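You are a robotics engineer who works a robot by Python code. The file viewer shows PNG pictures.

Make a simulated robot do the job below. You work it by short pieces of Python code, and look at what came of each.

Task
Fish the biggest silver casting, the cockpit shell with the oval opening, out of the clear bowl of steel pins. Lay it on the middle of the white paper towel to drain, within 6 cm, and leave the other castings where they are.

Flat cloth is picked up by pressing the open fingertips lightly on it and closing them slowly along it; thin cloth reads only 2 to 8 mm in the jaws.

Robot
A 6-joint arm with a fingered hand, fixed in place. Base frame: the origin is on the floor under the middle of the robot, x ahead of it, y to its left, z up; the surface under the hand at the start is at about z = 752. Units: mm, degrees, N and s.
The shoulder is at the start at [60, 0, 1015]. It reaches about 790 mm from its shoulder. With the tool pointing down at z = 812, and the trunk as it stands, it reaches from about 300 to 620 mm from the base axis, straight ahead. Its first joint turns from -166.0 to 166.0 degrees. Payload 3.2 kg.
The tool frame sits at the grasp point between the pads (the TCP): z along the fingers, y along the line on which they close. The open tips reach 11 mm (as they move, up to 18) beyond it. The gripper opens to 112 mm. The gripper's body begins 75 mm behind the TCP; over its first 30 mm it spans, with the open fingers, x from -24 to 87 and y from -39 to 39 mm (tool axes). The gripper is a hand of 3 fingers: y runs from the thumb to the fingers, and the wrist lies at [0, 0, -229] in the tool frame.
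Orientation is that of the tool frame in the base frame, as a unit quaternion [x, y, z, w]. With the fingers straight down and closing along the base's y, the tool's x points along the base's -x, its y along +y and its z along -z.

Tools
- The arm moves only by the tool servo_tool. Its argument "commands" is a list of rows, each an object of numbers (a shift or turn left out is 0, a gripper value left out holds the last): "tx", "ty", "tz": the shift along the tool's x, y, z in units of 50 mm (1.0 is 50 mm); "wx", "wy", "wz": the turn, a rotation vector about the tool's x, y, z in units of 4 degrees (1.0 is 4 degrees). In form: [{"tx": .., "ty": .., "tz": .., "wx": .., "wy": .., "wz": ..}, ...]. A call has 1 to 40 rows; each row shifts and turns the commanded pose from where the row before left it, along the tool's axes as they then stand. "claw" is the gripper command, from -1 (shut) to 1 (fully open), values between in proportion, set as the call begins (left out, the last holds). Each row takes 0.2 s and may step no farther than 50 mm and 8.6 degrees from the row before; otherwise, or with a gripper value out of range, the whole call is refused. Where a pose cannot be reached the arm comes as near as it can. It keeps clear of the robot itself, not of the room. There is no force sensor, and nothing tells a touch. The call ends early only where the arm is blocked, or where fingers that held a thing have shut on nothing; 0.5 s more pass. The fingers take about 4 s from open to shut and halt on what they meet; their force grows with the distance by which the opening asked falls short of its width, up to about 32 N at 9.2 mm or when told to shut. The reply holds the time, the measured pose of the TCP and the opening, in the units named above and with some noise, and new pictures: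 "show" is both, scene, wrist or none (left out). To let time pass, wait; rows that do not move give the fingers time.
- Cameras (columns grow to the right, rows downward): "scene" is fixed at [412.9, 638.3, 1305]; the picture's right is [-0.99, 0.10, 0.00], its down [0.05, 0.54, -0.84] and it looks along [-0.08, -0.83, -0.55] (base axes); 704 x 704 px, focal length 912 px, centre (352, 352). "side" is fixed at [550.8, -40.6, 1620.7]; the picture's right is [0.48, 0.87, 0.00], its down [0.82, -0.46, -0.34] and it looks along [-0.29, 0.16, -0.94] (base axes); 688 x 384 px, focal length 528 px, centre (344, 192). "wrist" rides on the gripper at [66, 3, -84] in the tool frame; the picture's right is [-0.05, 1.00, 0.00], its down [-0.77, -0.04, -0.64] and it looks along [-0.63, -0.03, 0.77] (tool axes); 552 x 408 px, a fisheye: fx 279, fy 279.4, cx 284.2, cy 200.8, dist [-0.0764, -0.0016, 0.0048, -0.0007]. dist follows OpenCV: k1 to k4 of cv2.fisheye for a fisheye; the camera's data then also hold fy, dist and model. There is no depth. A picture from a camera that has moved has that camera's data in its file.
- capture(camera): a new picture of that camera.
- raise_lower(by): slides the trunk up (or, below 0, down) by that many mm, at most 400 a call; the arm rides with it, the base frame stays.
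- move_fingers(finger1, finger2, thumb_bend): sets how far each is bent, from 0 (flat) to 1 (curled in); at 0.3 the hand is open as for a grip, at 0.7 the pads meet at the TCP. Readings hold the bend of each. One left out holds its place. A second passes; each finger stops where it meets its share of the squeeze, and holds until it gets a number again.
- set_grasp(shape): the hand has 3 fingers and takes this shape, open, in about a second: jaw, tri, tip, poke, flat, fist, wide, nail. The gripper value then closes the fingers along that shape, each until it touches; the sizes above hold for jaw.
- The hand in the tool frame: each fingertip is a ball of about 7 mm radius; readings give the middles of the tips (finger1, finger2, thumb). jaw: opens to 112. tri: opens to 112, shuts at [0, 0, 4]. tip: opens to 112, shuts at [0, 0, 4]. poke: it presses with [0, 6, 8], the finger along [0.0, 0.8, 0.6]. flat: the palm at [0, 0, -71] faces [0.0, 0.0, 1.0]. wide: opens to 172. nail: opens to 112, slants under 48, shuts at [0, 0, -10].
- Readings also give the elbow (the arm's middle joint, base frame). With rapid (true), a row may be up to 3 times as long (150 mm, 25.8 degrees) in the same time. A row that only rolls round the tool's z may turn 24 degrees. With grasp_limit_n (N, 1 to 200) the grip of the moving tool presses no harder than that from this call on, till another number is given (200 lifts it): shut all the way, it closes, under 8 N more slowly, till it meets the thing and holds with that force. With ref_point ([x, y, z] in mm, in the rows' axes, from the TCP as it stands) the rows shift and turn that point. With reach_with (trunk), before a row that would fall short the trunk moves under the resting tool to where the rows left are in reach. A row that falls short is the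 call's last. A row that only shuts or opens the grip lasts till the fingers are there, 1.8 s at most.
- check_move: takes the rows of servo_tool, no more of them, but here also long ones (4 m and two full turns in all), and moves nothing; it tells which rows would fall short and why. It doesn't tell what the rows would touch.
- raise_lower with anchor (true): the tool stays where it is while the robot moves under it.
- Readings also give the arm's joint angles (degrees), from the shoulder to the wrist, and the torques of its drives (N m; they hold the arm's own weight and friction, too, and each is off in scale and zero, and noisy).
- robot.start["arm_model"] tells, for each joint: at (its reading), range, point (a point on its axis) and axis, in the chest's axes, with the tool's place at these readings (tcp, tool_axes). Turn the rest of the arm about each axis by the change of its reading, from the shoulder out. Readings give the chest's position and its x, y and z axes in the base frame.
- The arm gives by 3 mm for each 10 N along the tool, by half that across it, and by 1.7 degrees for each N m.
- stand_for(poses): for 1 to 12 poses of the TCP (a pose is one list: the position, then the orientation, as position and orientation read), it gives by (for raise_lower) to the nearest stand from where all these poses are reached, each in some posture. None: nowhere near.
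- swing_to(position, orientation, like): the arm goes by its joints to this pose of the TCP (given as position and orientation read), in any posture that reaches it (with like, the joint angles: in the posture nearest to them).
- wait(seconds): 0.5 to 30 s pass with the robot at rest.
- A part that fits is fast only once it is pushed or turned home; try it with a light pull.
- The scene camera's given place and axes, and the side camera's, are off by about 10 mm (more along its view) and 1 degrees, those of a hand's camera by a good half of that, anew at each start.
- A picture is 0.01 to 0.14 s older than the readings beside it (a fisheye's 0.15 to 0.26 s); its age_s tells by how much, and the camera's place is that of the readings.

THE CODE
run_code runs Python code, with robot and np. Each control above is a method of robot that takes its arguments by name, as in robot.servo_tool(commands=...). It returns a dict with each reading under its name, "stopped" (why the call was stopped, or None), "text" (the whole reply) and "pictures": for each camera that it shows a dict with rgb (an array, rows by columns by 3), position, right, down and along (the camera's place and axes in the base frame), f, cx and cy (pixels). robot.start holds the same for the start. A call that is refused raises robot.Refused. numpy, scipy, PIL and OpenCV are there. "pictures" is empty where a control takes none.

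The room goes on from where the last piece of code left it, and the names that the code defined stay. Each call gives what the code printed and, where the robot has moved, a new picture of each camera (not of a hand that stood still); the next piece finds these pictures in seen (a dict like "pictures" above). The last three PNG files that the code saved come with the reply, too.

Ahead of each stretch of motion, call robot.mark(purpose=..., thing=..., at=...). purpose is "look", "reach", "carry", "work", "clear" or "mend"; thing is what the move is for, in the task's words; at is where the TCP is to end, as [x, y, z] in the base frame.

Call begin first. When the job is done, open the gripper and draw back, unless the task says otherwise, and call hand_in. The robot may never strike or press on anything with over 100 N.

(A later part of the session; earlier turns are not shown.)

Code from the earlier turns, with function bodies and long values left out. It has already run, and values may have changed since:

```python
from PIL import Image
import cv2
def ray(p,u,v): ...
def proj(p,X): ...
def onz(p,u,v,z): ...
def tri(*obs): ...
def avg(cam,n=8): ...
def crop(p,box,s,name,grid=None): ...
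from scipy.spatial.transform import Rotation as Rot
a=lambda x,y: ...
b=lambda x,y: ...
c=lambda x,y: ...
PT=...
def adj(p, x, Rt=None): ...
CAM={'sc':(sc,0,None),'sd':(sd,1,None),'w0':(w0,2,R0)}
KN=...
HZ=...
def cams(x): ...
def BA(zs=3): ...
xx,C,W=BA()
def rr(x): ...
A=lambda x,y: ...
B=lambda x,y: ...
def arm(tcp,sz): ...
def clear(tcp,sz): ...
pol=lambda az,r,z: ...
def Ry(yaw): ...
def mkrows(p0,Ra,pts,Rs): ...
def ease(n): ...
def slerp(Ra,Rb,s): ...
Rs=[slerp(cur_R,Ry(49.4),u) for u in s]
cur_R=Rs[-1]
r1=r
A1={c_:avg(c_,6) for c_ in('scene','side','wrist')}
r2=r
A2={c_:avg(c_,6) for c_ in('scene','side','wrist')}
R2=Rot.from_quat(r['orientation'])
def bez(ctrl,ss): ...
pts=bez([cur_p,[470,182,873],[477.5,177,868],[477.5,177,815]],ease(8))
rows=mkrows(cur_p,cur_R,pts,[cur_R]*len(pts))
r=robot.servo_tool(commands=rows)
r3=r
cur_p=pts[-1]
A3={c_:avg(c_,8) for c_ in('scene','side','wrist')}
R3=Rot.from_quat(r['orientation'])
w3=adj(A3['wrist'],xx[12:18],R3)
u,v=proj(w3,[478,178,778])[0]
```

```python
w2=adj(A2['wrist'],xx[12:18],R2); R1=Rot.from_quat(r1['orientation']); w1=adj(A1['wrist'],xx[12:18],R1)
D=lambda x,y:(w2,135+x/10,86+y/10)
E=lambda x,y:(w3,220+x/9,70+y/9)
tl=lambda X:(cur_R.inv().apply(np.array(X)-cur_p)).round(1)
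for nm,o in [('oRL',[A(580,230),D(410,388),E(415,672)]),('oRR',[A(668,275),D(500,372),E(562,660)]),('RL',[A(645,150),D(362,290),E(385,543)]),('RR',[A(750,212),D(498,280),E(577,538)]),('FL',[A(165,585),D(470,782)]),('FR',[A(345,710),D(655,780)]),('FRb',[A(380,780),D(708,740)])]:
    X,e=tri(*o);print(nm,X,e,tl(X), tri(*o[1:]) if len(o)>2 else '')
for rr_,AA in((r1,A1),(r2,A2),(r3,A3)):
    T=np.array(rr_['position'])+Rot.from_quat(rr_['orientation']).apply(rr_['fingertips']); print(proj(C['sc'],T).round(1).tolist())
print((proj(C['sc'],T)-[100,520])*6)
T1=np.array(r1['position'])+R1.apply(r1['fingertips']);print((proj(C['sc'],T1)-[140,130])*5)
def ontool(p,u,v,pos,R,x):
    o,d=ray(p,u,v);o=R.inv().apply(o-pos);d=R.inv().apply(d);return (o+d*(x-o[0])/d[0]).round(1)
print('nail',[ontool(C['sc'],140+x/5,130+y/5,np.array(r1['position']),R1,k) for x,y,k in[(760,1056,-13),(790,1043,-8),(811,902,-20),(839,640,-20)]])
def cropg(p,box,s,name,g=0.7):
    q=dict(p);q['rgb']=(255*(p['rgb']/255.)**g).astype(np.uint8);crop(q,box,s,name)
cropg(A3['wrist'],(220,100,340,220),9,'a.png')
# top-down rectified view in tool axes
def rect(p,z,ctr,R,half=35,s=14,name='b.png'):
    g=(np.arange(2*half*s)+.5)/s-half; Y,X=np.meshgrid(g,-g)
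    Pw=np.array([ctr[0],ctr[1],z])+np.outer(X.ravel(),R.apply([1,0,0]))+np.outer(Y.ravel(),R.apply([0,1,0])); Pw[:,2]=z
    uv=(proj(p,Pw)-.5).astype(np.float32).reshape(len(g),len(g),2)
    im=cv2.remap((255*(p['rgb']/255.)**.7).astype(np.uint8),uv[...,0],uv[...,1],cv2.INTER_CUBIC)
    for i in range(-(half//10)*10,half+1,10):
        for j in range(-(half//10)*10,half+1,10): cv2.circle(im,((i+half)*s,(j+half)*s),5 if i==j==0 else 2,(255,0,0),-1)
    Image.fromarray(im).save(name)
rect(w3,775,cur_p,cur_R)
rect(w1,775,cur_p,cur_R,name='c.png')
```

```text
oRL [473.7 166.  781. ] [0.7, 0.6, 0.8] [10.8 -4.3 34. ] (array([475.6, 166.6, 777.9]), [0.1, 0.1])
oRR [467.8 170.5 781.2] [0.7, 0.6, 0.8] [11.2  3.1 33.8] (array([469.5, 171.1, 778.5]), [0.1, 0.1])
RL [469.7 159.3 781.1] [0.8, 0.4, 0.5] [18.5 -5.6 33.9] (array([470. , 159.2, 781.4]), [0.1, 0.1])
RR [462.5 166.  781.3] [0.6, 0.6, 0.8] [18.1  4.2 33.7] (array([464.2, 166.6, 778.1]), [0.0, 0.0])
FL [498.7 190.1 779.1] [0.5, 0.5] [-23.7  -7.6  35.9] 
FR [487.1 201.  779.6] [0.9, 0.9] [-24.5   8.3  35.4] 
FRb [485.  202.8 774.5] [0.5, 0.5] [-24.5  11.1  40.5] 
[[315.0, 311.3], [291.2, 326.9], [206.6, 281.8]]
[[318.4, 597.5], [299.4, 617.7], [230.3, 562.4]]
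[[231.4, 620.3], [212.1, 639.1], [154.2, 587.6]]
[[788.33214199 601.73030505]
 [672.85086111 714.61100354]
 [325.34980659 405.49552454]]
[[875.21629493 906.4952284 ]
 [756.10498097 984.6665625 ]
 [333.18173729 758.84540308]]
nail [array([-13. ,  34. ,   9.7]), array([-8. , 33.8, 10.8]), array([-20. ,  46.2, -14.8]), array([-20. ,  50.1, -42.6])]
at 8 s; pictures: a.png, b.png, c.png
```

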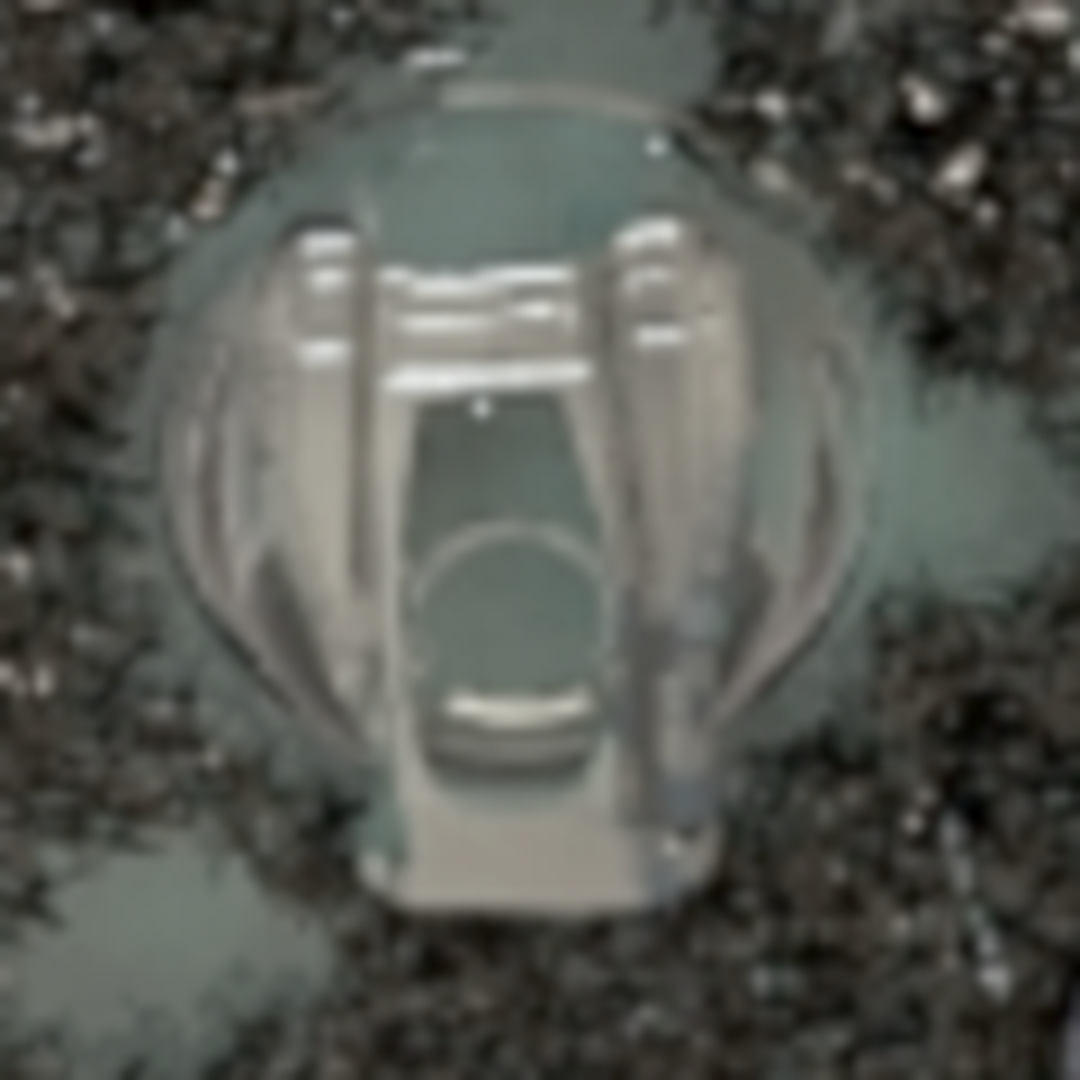

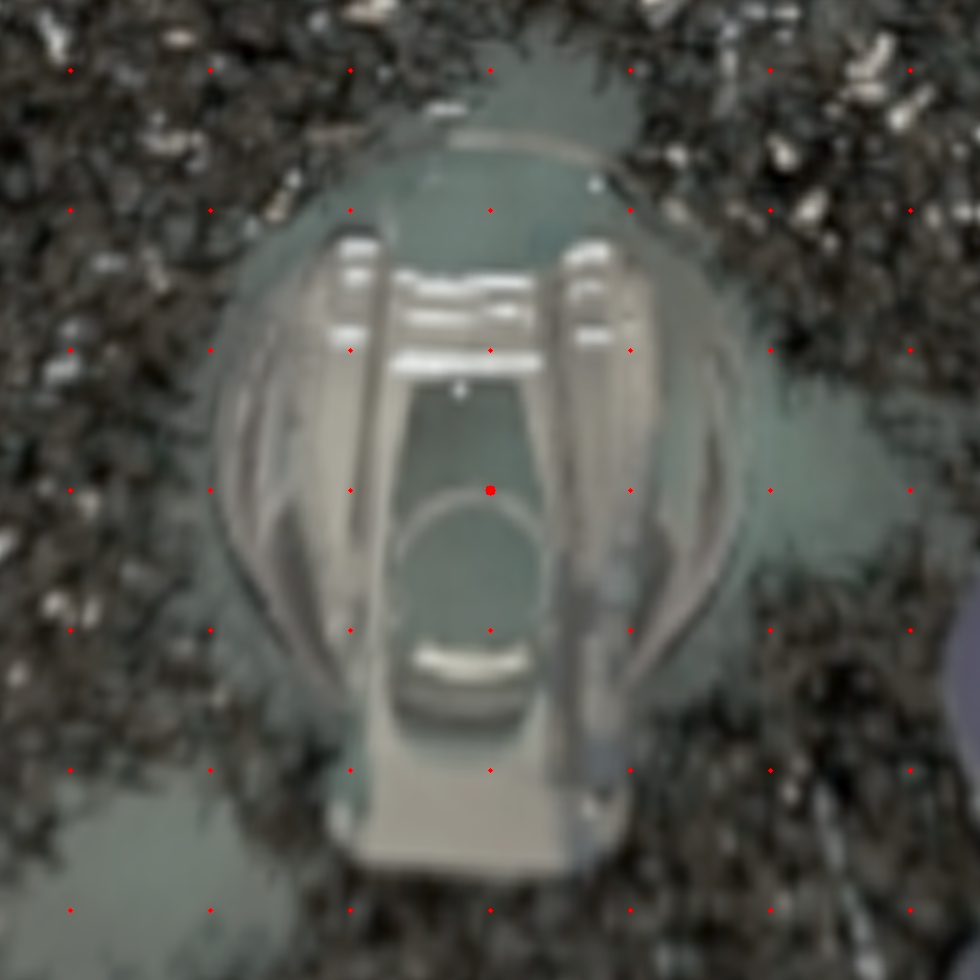

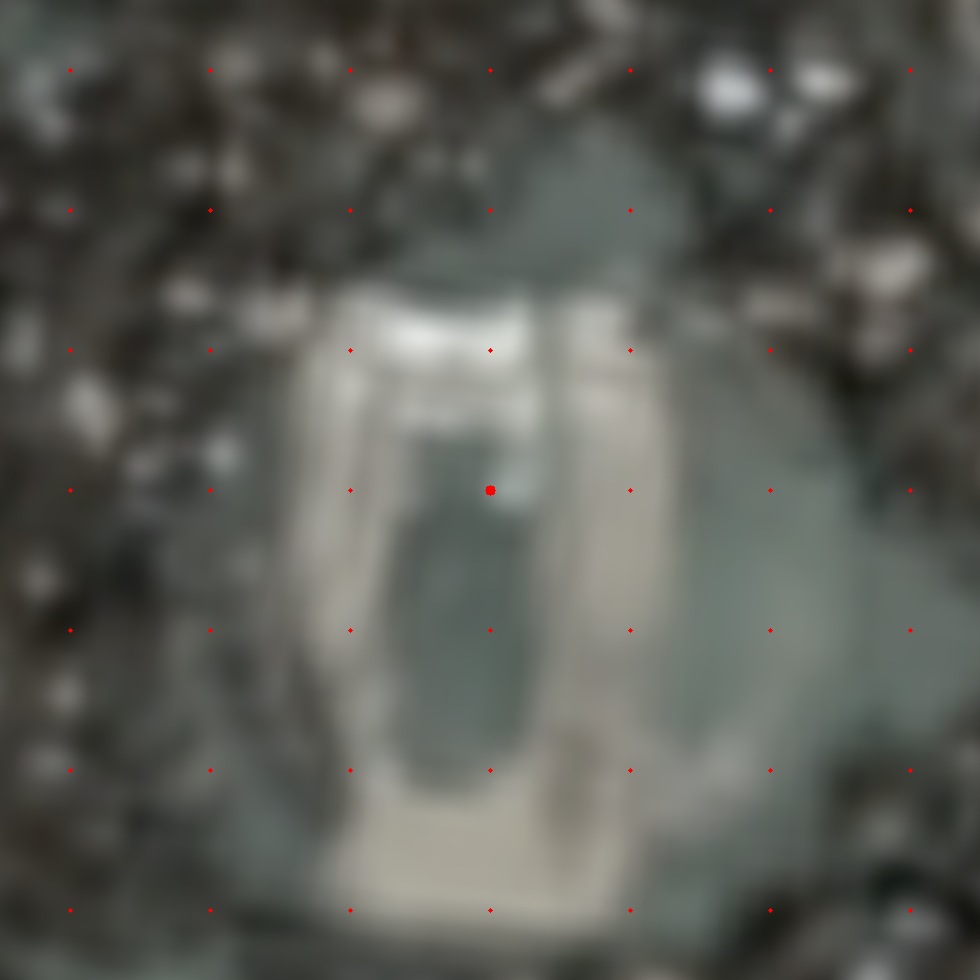

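```python
tgt=cur_p+cur_R.apply([0,-0.7,0]); tgt[2]=779.3
robot.mark(purpose="reach",thing="cockpit shell casting",at=tgt.round(1).tolist())
pts=[cur_p+(tgt-cur_p)*u for u in ease(5)]
r=robot.servo_tool(commands=mkrows(cur_p,cur_R,pts,[cur_R]*5),claw=-0.25); cur_p=tgt; print(r['position'],r['width'],r['stopped'],r['fingertips'])
if r['stopped'] is None:
    r=robot.servo_tool(commands=[{},{}],claw=-1,grasp_limit_n=8); print(r['text'])
r4=r
A4={c_:avg(c_,6) for c_ in('scene','wrist')}
cropg(A4['wrist'],(200,130,360,280),7,'a.png')
cropg(A4['scene'],(110,560,280,704),6,'b.png')
```

```text
[478.9, 177.2, 779.8] 41.1 None [[9.0, 28.4, 4.4], [-10.2, 27.8, 4.0], [-0.4, -28.0, 4.6]]
clock: 11.0
position: [478.2, 177.9, 781.5]
orientation: [-0.417, 0.909, 0.001, 0.001]
width: 22.2
shape: jaw
bend: [0.61, 0.62, 0.63]
fingertips: [[9.4, 19.6, 3.8], [-9.7, 18.0, 3.8], [-0.4, -17.5, 3.0]]
joint angles: [-22.9, 33.7, 0.0, 69.9, -26.9, 91.0, -143.3]
joint torques: [-0.1, -12.55, -0.42, -3.12, -0.01, 0.11, -0.08]
elbow: [237.4, 76.3, 1038.4]
joints allow a turn about the tool's z of: [310.0, -20.0]
trunk travel left (down, up): [-293.0, 297.0]
chest position: [-0.8, 0.4, 809.9]
chest axes: [[1.0, 0.0, 0.0001], [0.0, 1.0, -0.0001], [-0.0001, 0.0001, 1.0]]
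at 11 s; pictures: scene, wrist, side, a.png, b.png
```

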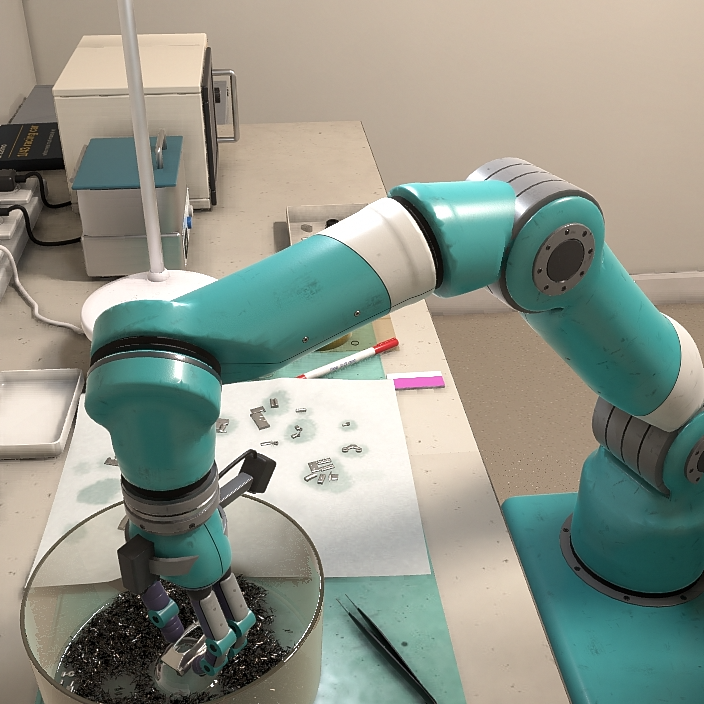

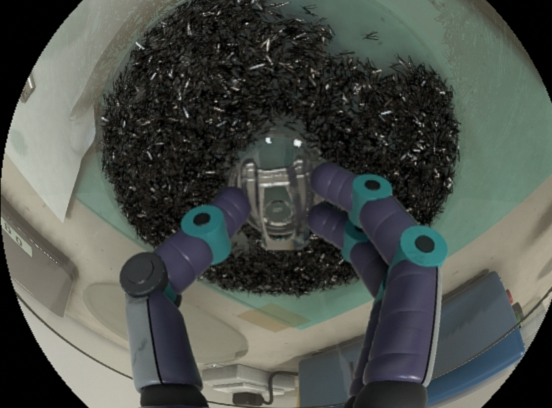

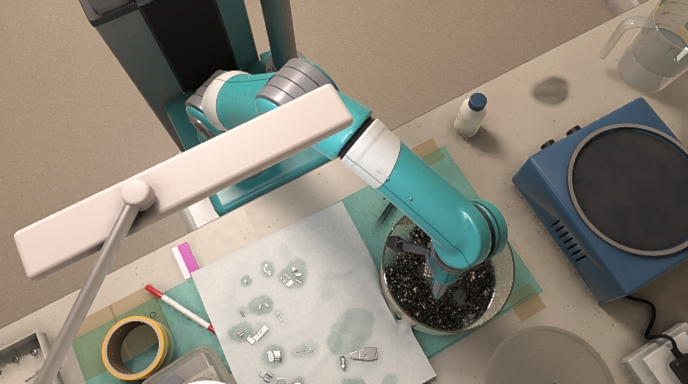

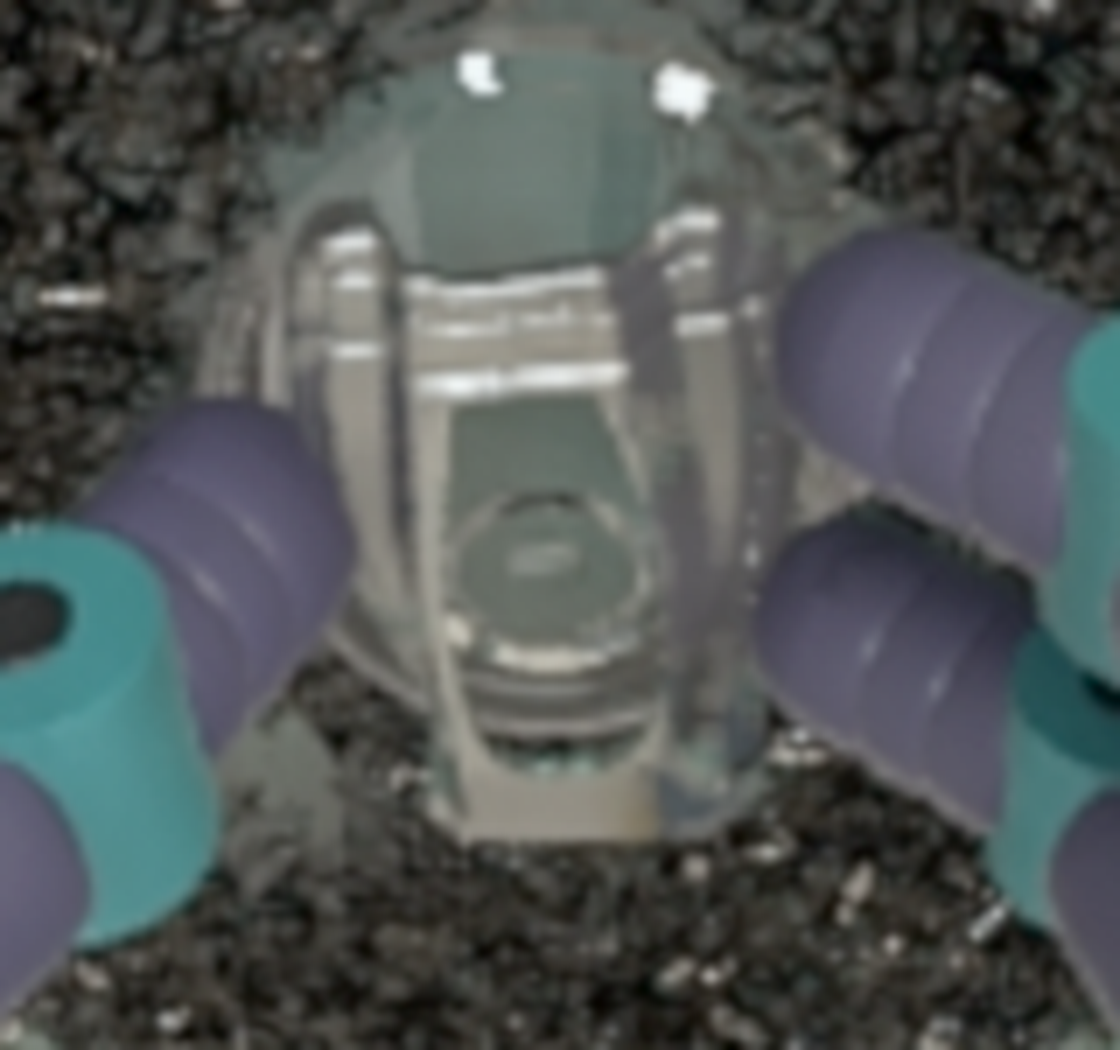

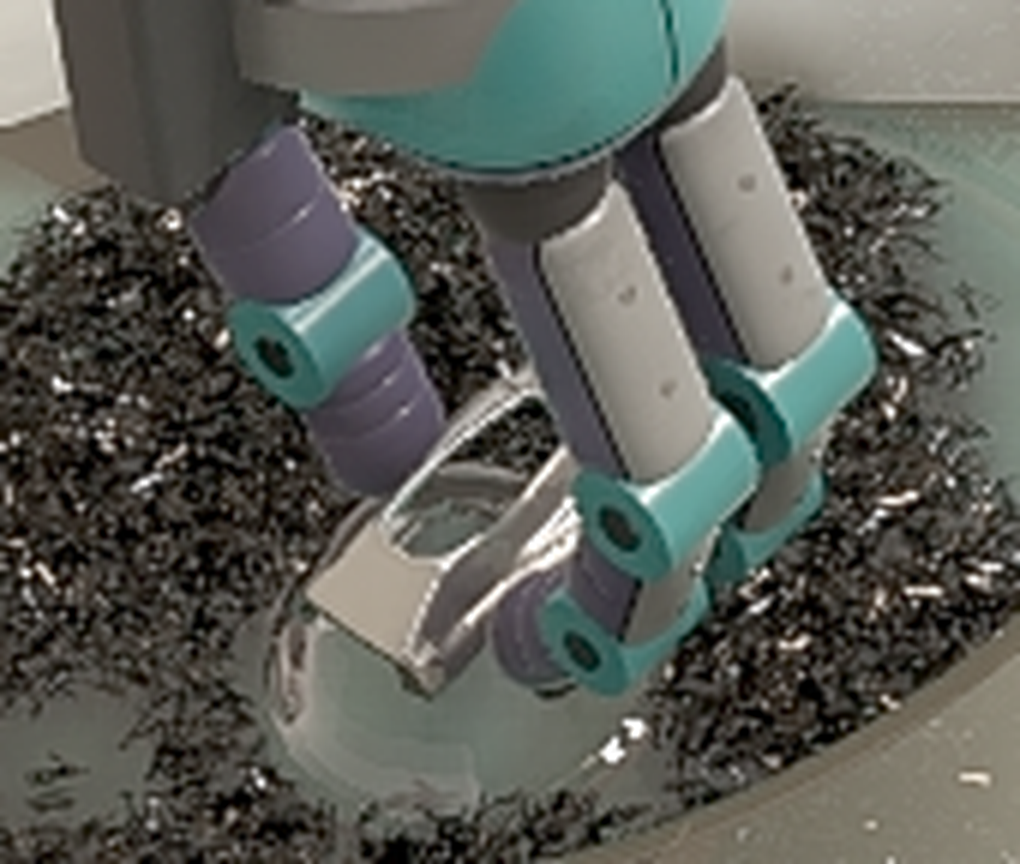

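```python
robot.mark(purpose="carry",thing="cockpit shell casting",at=[445,-33,761])
pts=[cur_p+[0,0,d] for d in(3,8,14,18)]
r=robot.servo_tool(commands=mkrows(cur_p,cur_R,pts,[cur_R]*4)); cur_p=pts[-1]; print(r['text']); r5=r
A5={c_:avg(c_,6) for c_ in('scene','wrist')}
cropg(A5['wrist'],(200,130,360,280),7,'a.png')
cropg(A5['scene'],(110,560,280,704),6,'b.png')
```

```text
clock: 12.3
position: [477.6, 176.0, 797.1]
orientation: [-0.417, 0.909, 0.001, 0.001]
width: 7.9
shape: jaw
bend: [0.67, 0.66, 0.68]
fingertips: [[9.8, 12.1, 4.9], [-9.8, 11.6, 5.2], [0.1, -10.1, 3.3]]
joint angles: [-22.8, 33.2, 0.0, 66.9, -28.7, 95.5, -145.3]
joint torques: [-0.06, -12.45, -0.37, -3.42, 0.03, 0.07, -0.09]
elbow: [235.7, 69.4, 1040.4]
joints allow a turn about the tool's z of: [310.0, -20.0]
trunk travel left (down, up): [-293.0, 297.0]
chest position: [-0.7, 0.4, 809.8]
chest axes: [[1.0, 0.0, 0.0], [0.0, 1.0, -0.0001], [0.0, 0.0001, 1.0]]
stopped in row 4: the held thing left the tool; the commanded pose is now the measured one
at 13 s; pictures: scene, wrist, side, a.png, b.png
```

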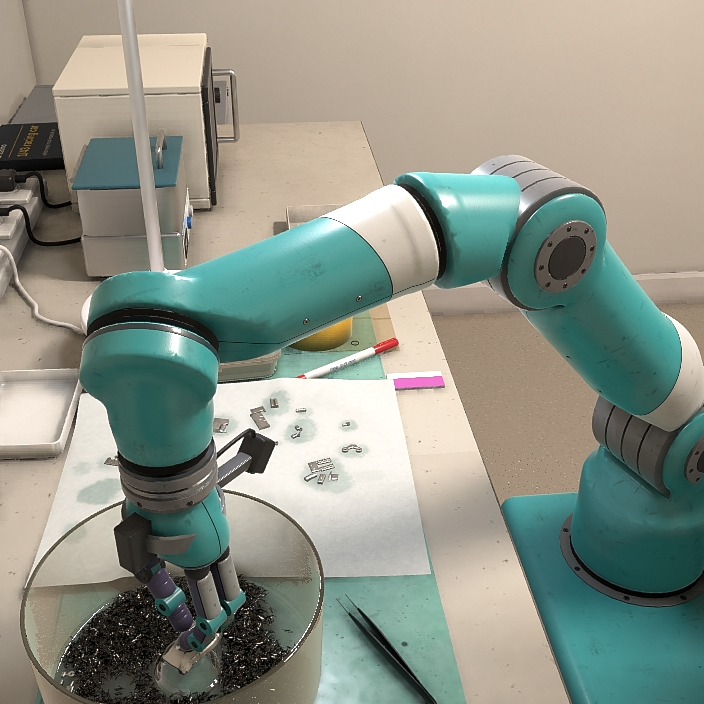

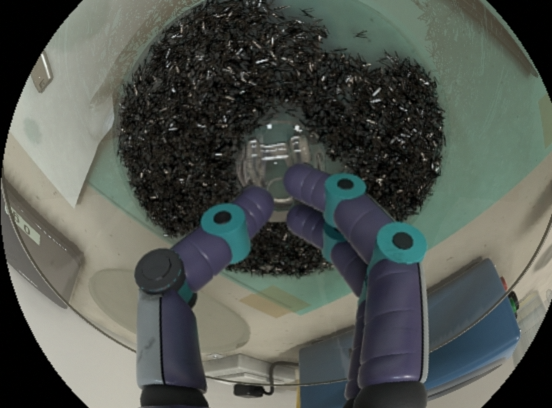

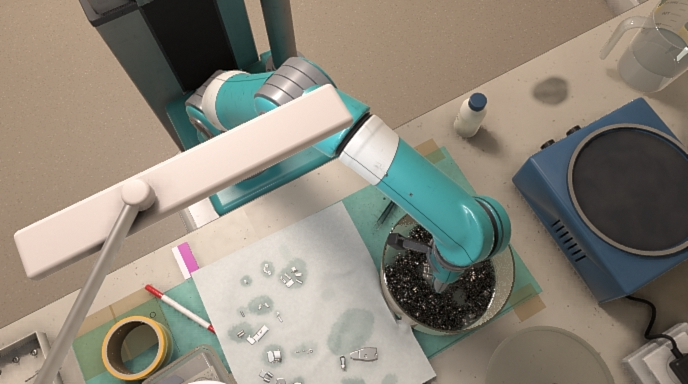

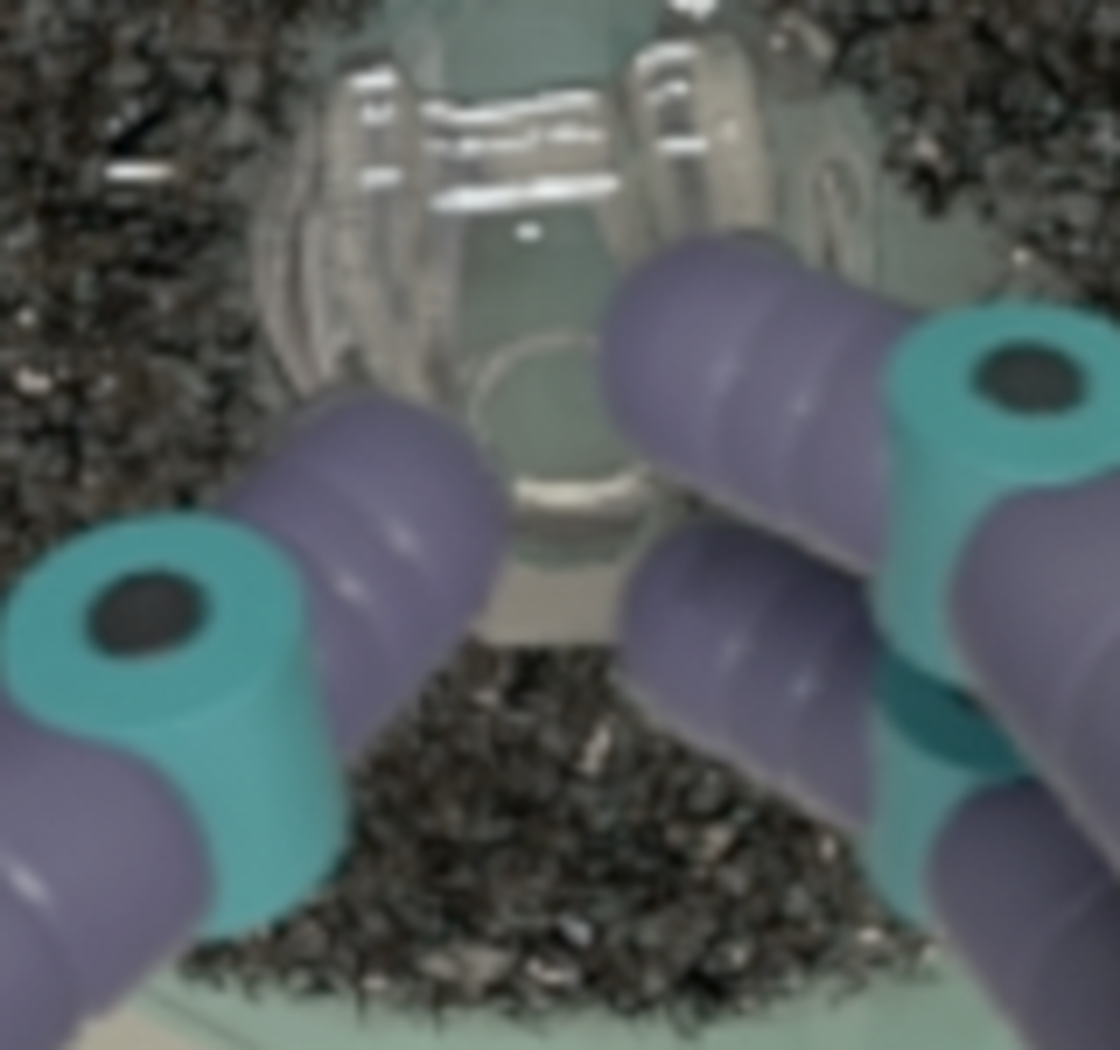

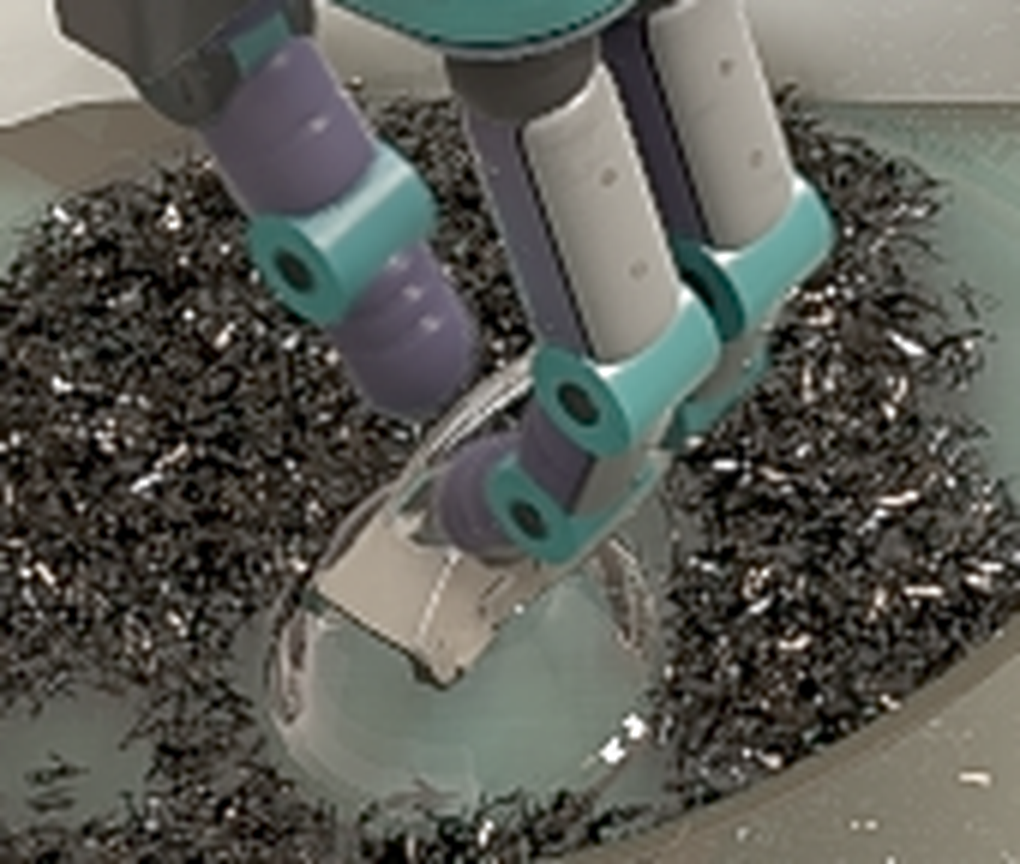

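```python
cropg(A1['wrist'],(60,0,420,200),4.5,'a.png',.9)
cropg(A2['wrist'],(30,0,490,290),3.5,'b.png',.8)
cropg(A3['wrist'],(30,0,400,330),4,'c.png',.7)
```

```text
at 13 s; pictures: a.png, b.png, c.png
```

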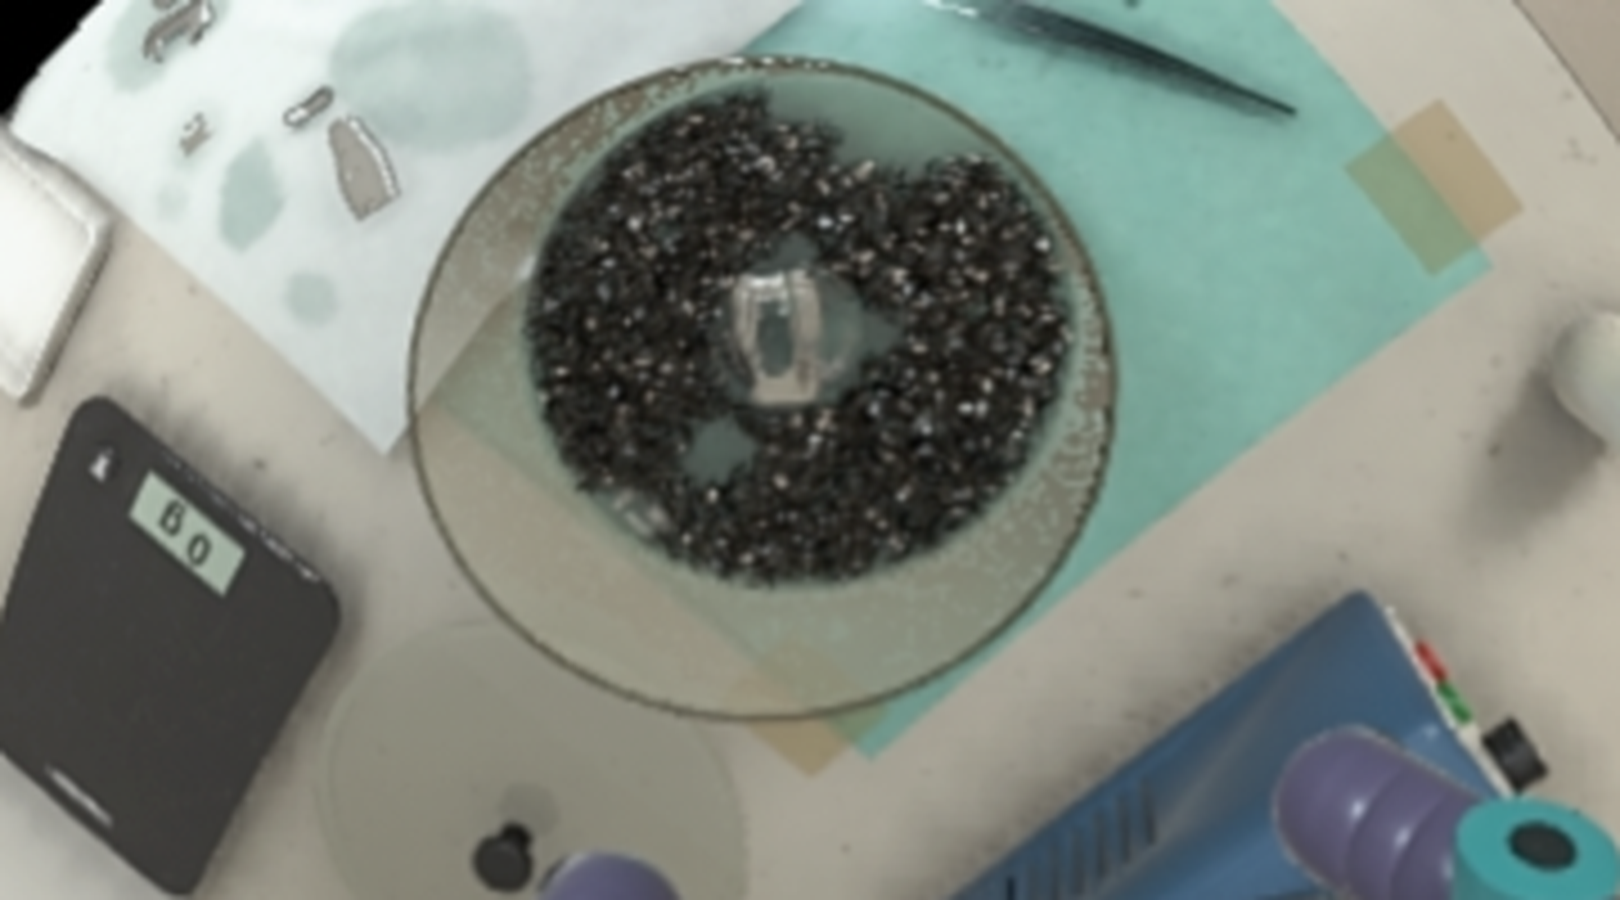

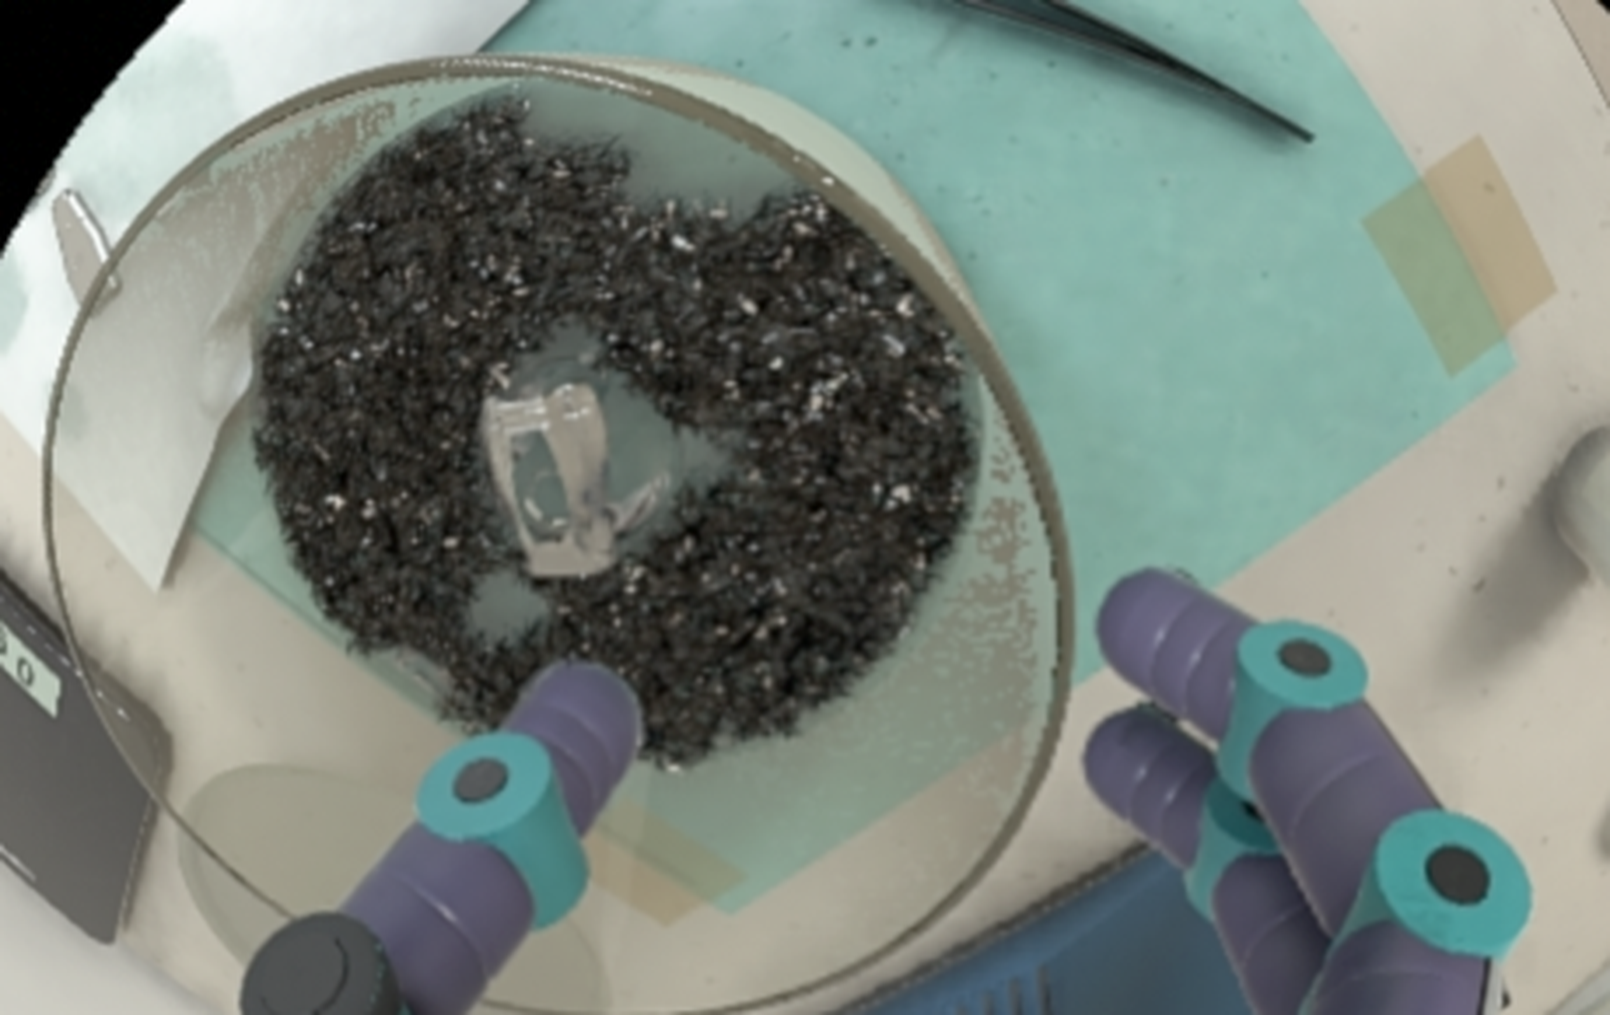

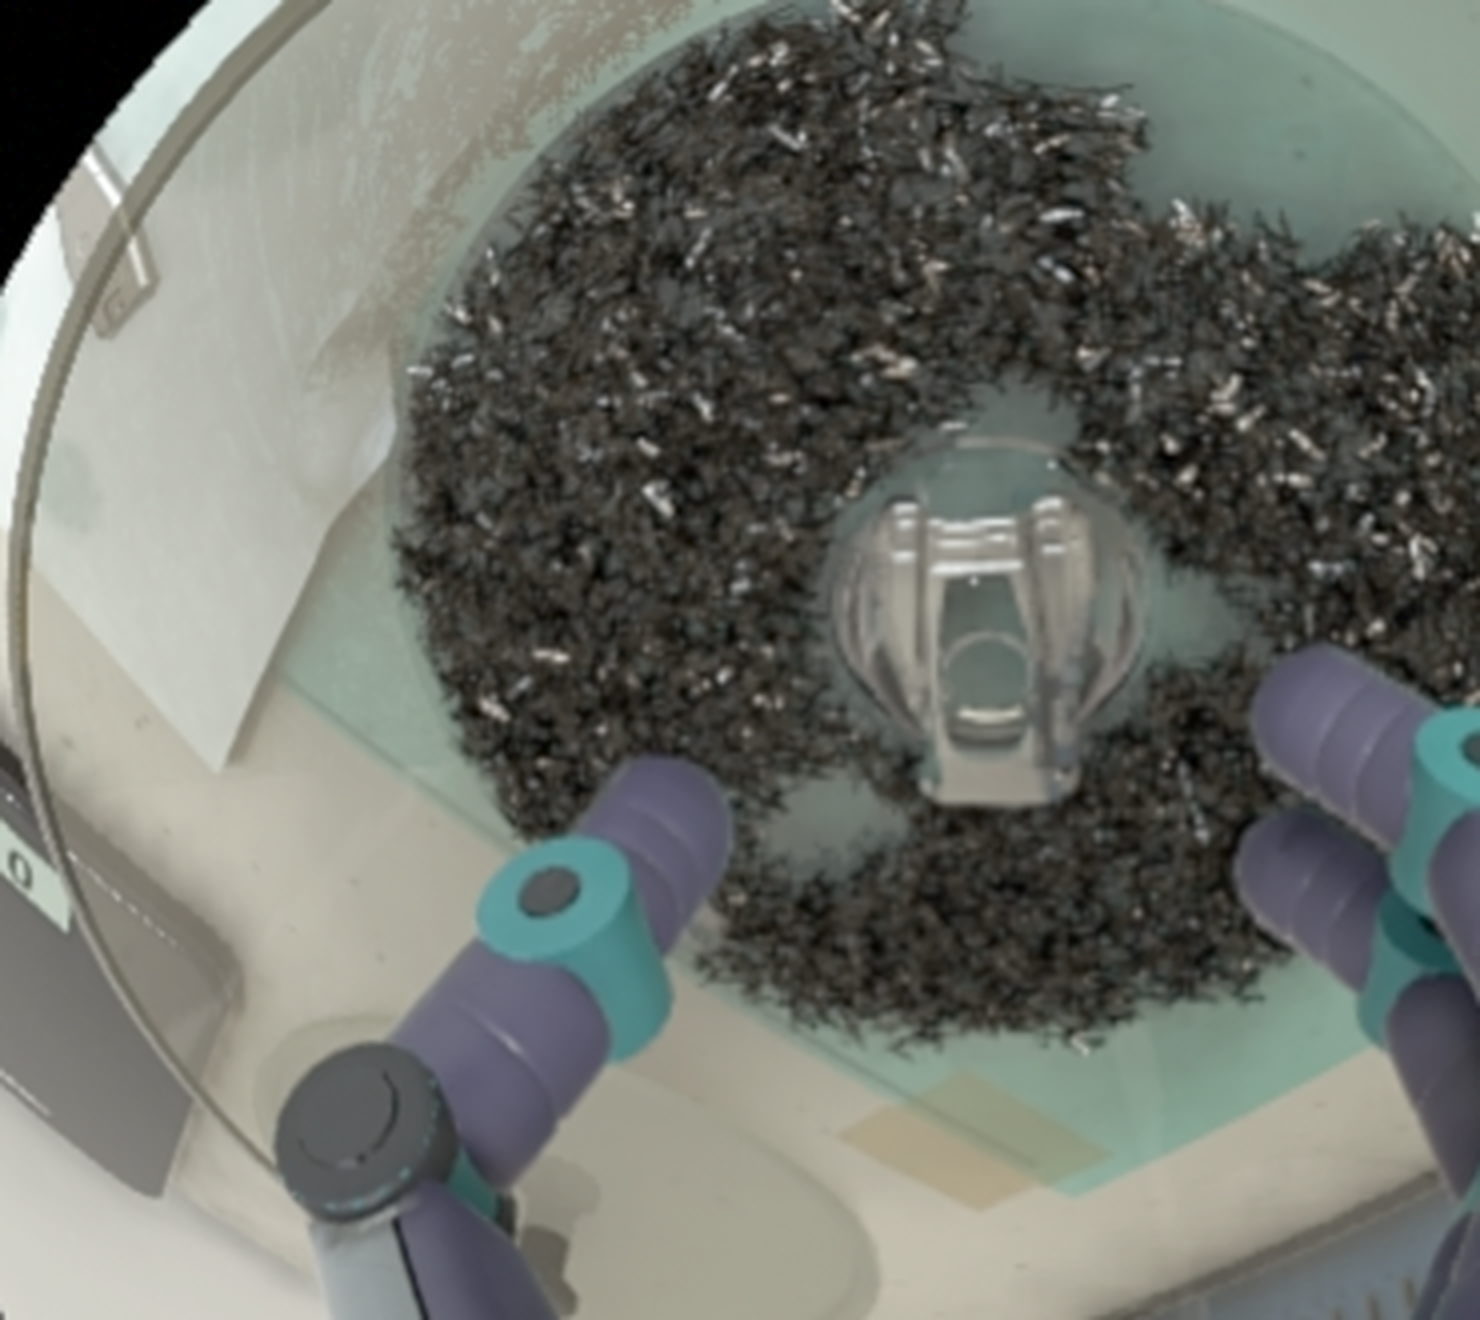

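```python
f1=lambda x,y:('w1',60+x/4.5,y/4.5); f2=lambda x,y:('w2',30+x/3.5,y/3.5); f3=lambda x,y:('w3',30+x/4,y/4)
a_=lambda x,y:('sc',145+x/11,605+y/11); d_=lambda x,y:('w2',135+x/10,86+y/10); e_=lambda x,y:('w3',220+x/9,70+y/9); b_=lambda x,y:('sd',415+x/20,250+y/20)
R4=Rot.from_quat(r4['orientation']);R5=Rot.from_quat(r5['orientation'])
CAM.update(w1=(A1['wrist'],2,R1),w2=(A2['wrist'],2,R2),w3=(A3['wrist'],2,R3),w4=(A4['wrist'],2,R4),w5=(A5['wrist'],2,R5))
PT['t3']+= [f1(387,457),f2(159,591),f3(219,773)]
PT['mat']+=[f1(871,760),f2(731,914),f3(1074,1197)]
PT['tw']+=[f1(1296,113),f2(1312,138)]
PT['h1']+=[f1(360,219),f3(104,338)];PT['h2']+=[f1(398,196),f3(157,288)]
PT.update(ta=[b(1545,710),f1(811,777),f2(665,925),f3(980,1211)],tb=[b(1481,611),f2(749,877),f3(1114,1156)],td=[b(1449,767),f3(837,1135)],
 ua=[b(996,80),f1(1438,98),f2(1480,134)],ub=[b(1088,33),f1(1523,209),f2(1558,290)],uc=[b(1142,110),f1(1434,276),f2(1452,378)],ud=[b(1050,160),f1(1345,166),f2(1362,219)],m2=[b(1138,64),f1(1491,267),f2(1518,368)],
 oRL=[a_(580,230),d_(410,388),e_(415,672),b_(305,435)],oRR=[a_(668,275),d_(500,372),e_(562,660),b_(312,362)])
for k in('ta','tb','td','ua','ub','uc','ud','m2'):HZ[k]=(0,.5)
T3=np.array([477.5,177,815.2])+R3.apply(r3['fingertips'])
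KN+=[('sc',140+333/5,130+745/5,T1[2]),('sc',140+768/5,130+978/5,T1[1]),(*f3(1320,713),T3[0]),(*f3(1298,868),T3[1]),(*f3(662,828),T3[2])]
xx,C,W=BA()
for n in('w1','w2','w3','w4','w5'):
    p=CAM[n][0]; print(n,(p['position']-CAM[n][2].apply([66,3,-84])).round(1))
```

```text
[[  2.76 -10.51   1.87  -0.24   0.17  -0.66]
 [  2.16  -0.94   1.06   0.47   0.07  -0.27]
 [  0.54   2.63   5.58  -0.17   0.4    0.47]] 746.5479448343689 44.56191706011364
t1 [290.4 107.5 747. ] [('sc', [-0.2, 0.0]), ('sd', [-0.2, -0.4])]
t2 [ 279.1 -173.6  747.1] [('sc', [-0.1, -0.0]), ('sd', [-0.0, -0.2])]
t3 [615.6  94.9 754.2] [('sd', [0.3, -0.0]), ('w0', [-0.2, 0.4]), ('w1', [-0.2, -1.5]), ('w2', [0.3, 0.7]), ('w3', [0.1, -0.4])]
spot [323.2 175.2 746.7] [('sc', [-0.1, 0.2]), ('sd', [0.1, 0.0]), ('w0', [-0.6, -0.4])]
ring [487.1 -59.  749.2] [('sc', [-0.0, 0.2]), ('sd', [-0.6, 0.1]), ('w0', [0.3, 0.0])]
U [ 408.7 -144.2  748. ] [('sc', [0.1, -0.1]), ('sd', [0.1, -0.2]), ('w0', [-0.0, 0.4])]
bit [ 337.5 -100.4  748. ] [('sc', [0.1, -0.2]), ('sd', [0.2, 0.1])]
h1 [550.6  28.4 749.5] [('sc', [-0.4, -0.6]), ('sd', [0.8, 0.1]), ('w0', [-0.1, 0.5]), ('w1', [0.4, -0.4]), ('w3', [0.5, -0.4])]
h2 [534.4  35.8 749.8] [('sc', [-0.4, 0.5]), ('sd', [0.6, 0.3]), ('w0', [0.7, 0.3]), ('w1', [0.3, -0.7]), ('w3', [-0.6, -1.5])]
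tw [310.  238.2 751.2] [('sd', [0.1, -0.2]), ('w0', [-0.9, -0.8]), ('w1', [0.1, -1.1]), ('w2', [-0.3, 1.1])]
mat [590.7 320.9 746.5] [('sd', [-0.3, 0.8]), ('w0', [0.1, 0.2]), ('w1', [-0.1, -1.4]), ('w2', [0.4, 0.5]), ('w3', [0.1, 0.2])]
sp [416.  -77.7 748. ] [('sc', [0.1, -0.2]), ('sd', [0.2, 0.2]), ('w0', [0.1, -0.0])]
q [564.4 -66.7 748.1] [('sc', [0.3, -0.0]), ('w0', [0.1, 0.7])]
sq [ 466.4 -112.2  748.9] [('sc', [0.5, -0.1]), ('sd', [0.3, 0.4]), ('w0', [0.1, 0.2])]
dot [ 567.8 -146.8  748.5] [('sc', [0.2, 1.0]), ('w0', [-0.7, 0.3])]
ta [614.6 309.9 746.3] [('sd', [-0.5, -0.2]), ('w1', [-0.2, -1.0]), ('w2', [0.6, 0.9]), ('w3', [-0.4, 0.7])]
tb [569.7 311.5 746.7] [('sd', [0.2, 0.2]), ('w2', [0.4, 0.0]), ('w3', [-0.2, -0.3])]
td [613.8 261.5 746.3] [('sd', [-0.8, -0.1]), ('w3', [-0.0, 1.1])]
ua [264.7 262.4 746.5] [('sd', [-0.0, 0.0]), ('w1', [-0.1, -1.3]), ('w2', [0.0, 0.4])]
ub [264.9 311.7 746.5] [('sd', [-0.1, -0.0]), ('w1', [-0.1, -1.5]), ('w2', [0.0, 0.5])]
uc [309.6 313.  746.5] [('sd', [0.3, -0.1]), ('w1', [-0.2, -1.1]), ('w2', [0.1, 0.2])]
ud [309.3 262.8 746.5] [('sd', [-0.2, -0.3]), ('w1', [-0.4, -1.2]), ('w2', [0.1, 0.6])]
m2 [289.3 323.3 746.5] [('sd', [-0.0, -0.0]), ('w1', [0.3, -0.9]), ('w2', [-0.2, 0.4])]
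oRL [475.6 167.6 778.2] [('sc', [0.0, -0.2]), ('w2', [0.4, 0.9]), ('w3', [-0.0, -0.3]), ('sd', [-0.1, 0.3])]
oRR [469.8 172.3 778.4] [('sc', [0.0, -0.1]), ('w2', [0.4, 0.8]), ('w3', [-0.3, -0.3]), ('sd', [0.0, -0.6])]
[('sc', [-0.9, -1.1]), ('sc', [-0.8, -0.1]), ('sd', [-1.5, -0.1]), ('sd', [-0.9, -0.3]), ('w0', [-0.3, -4.3]), ('w0', [-1.2, -4.4]), ('w0', [-0.5, -1.6]), ('sc', [2.4, 1.6]), ('sc', [-0.2, -0.9]), ('w3', [-1.1, 0.4]), ('w3', [0.8, 3.2]), ('w3', [-0.3, 1.1])]
w1 [ 419.1  216.4 1079.5]
w2 [417.3 215.1 874.7]
w3 [476.1 176.9 814.3]
w4 [477.4 177.6 780.2]
w5 [478.3 177.2 798.3]
at 13 s; pictures: none, as the robot has not moved
```

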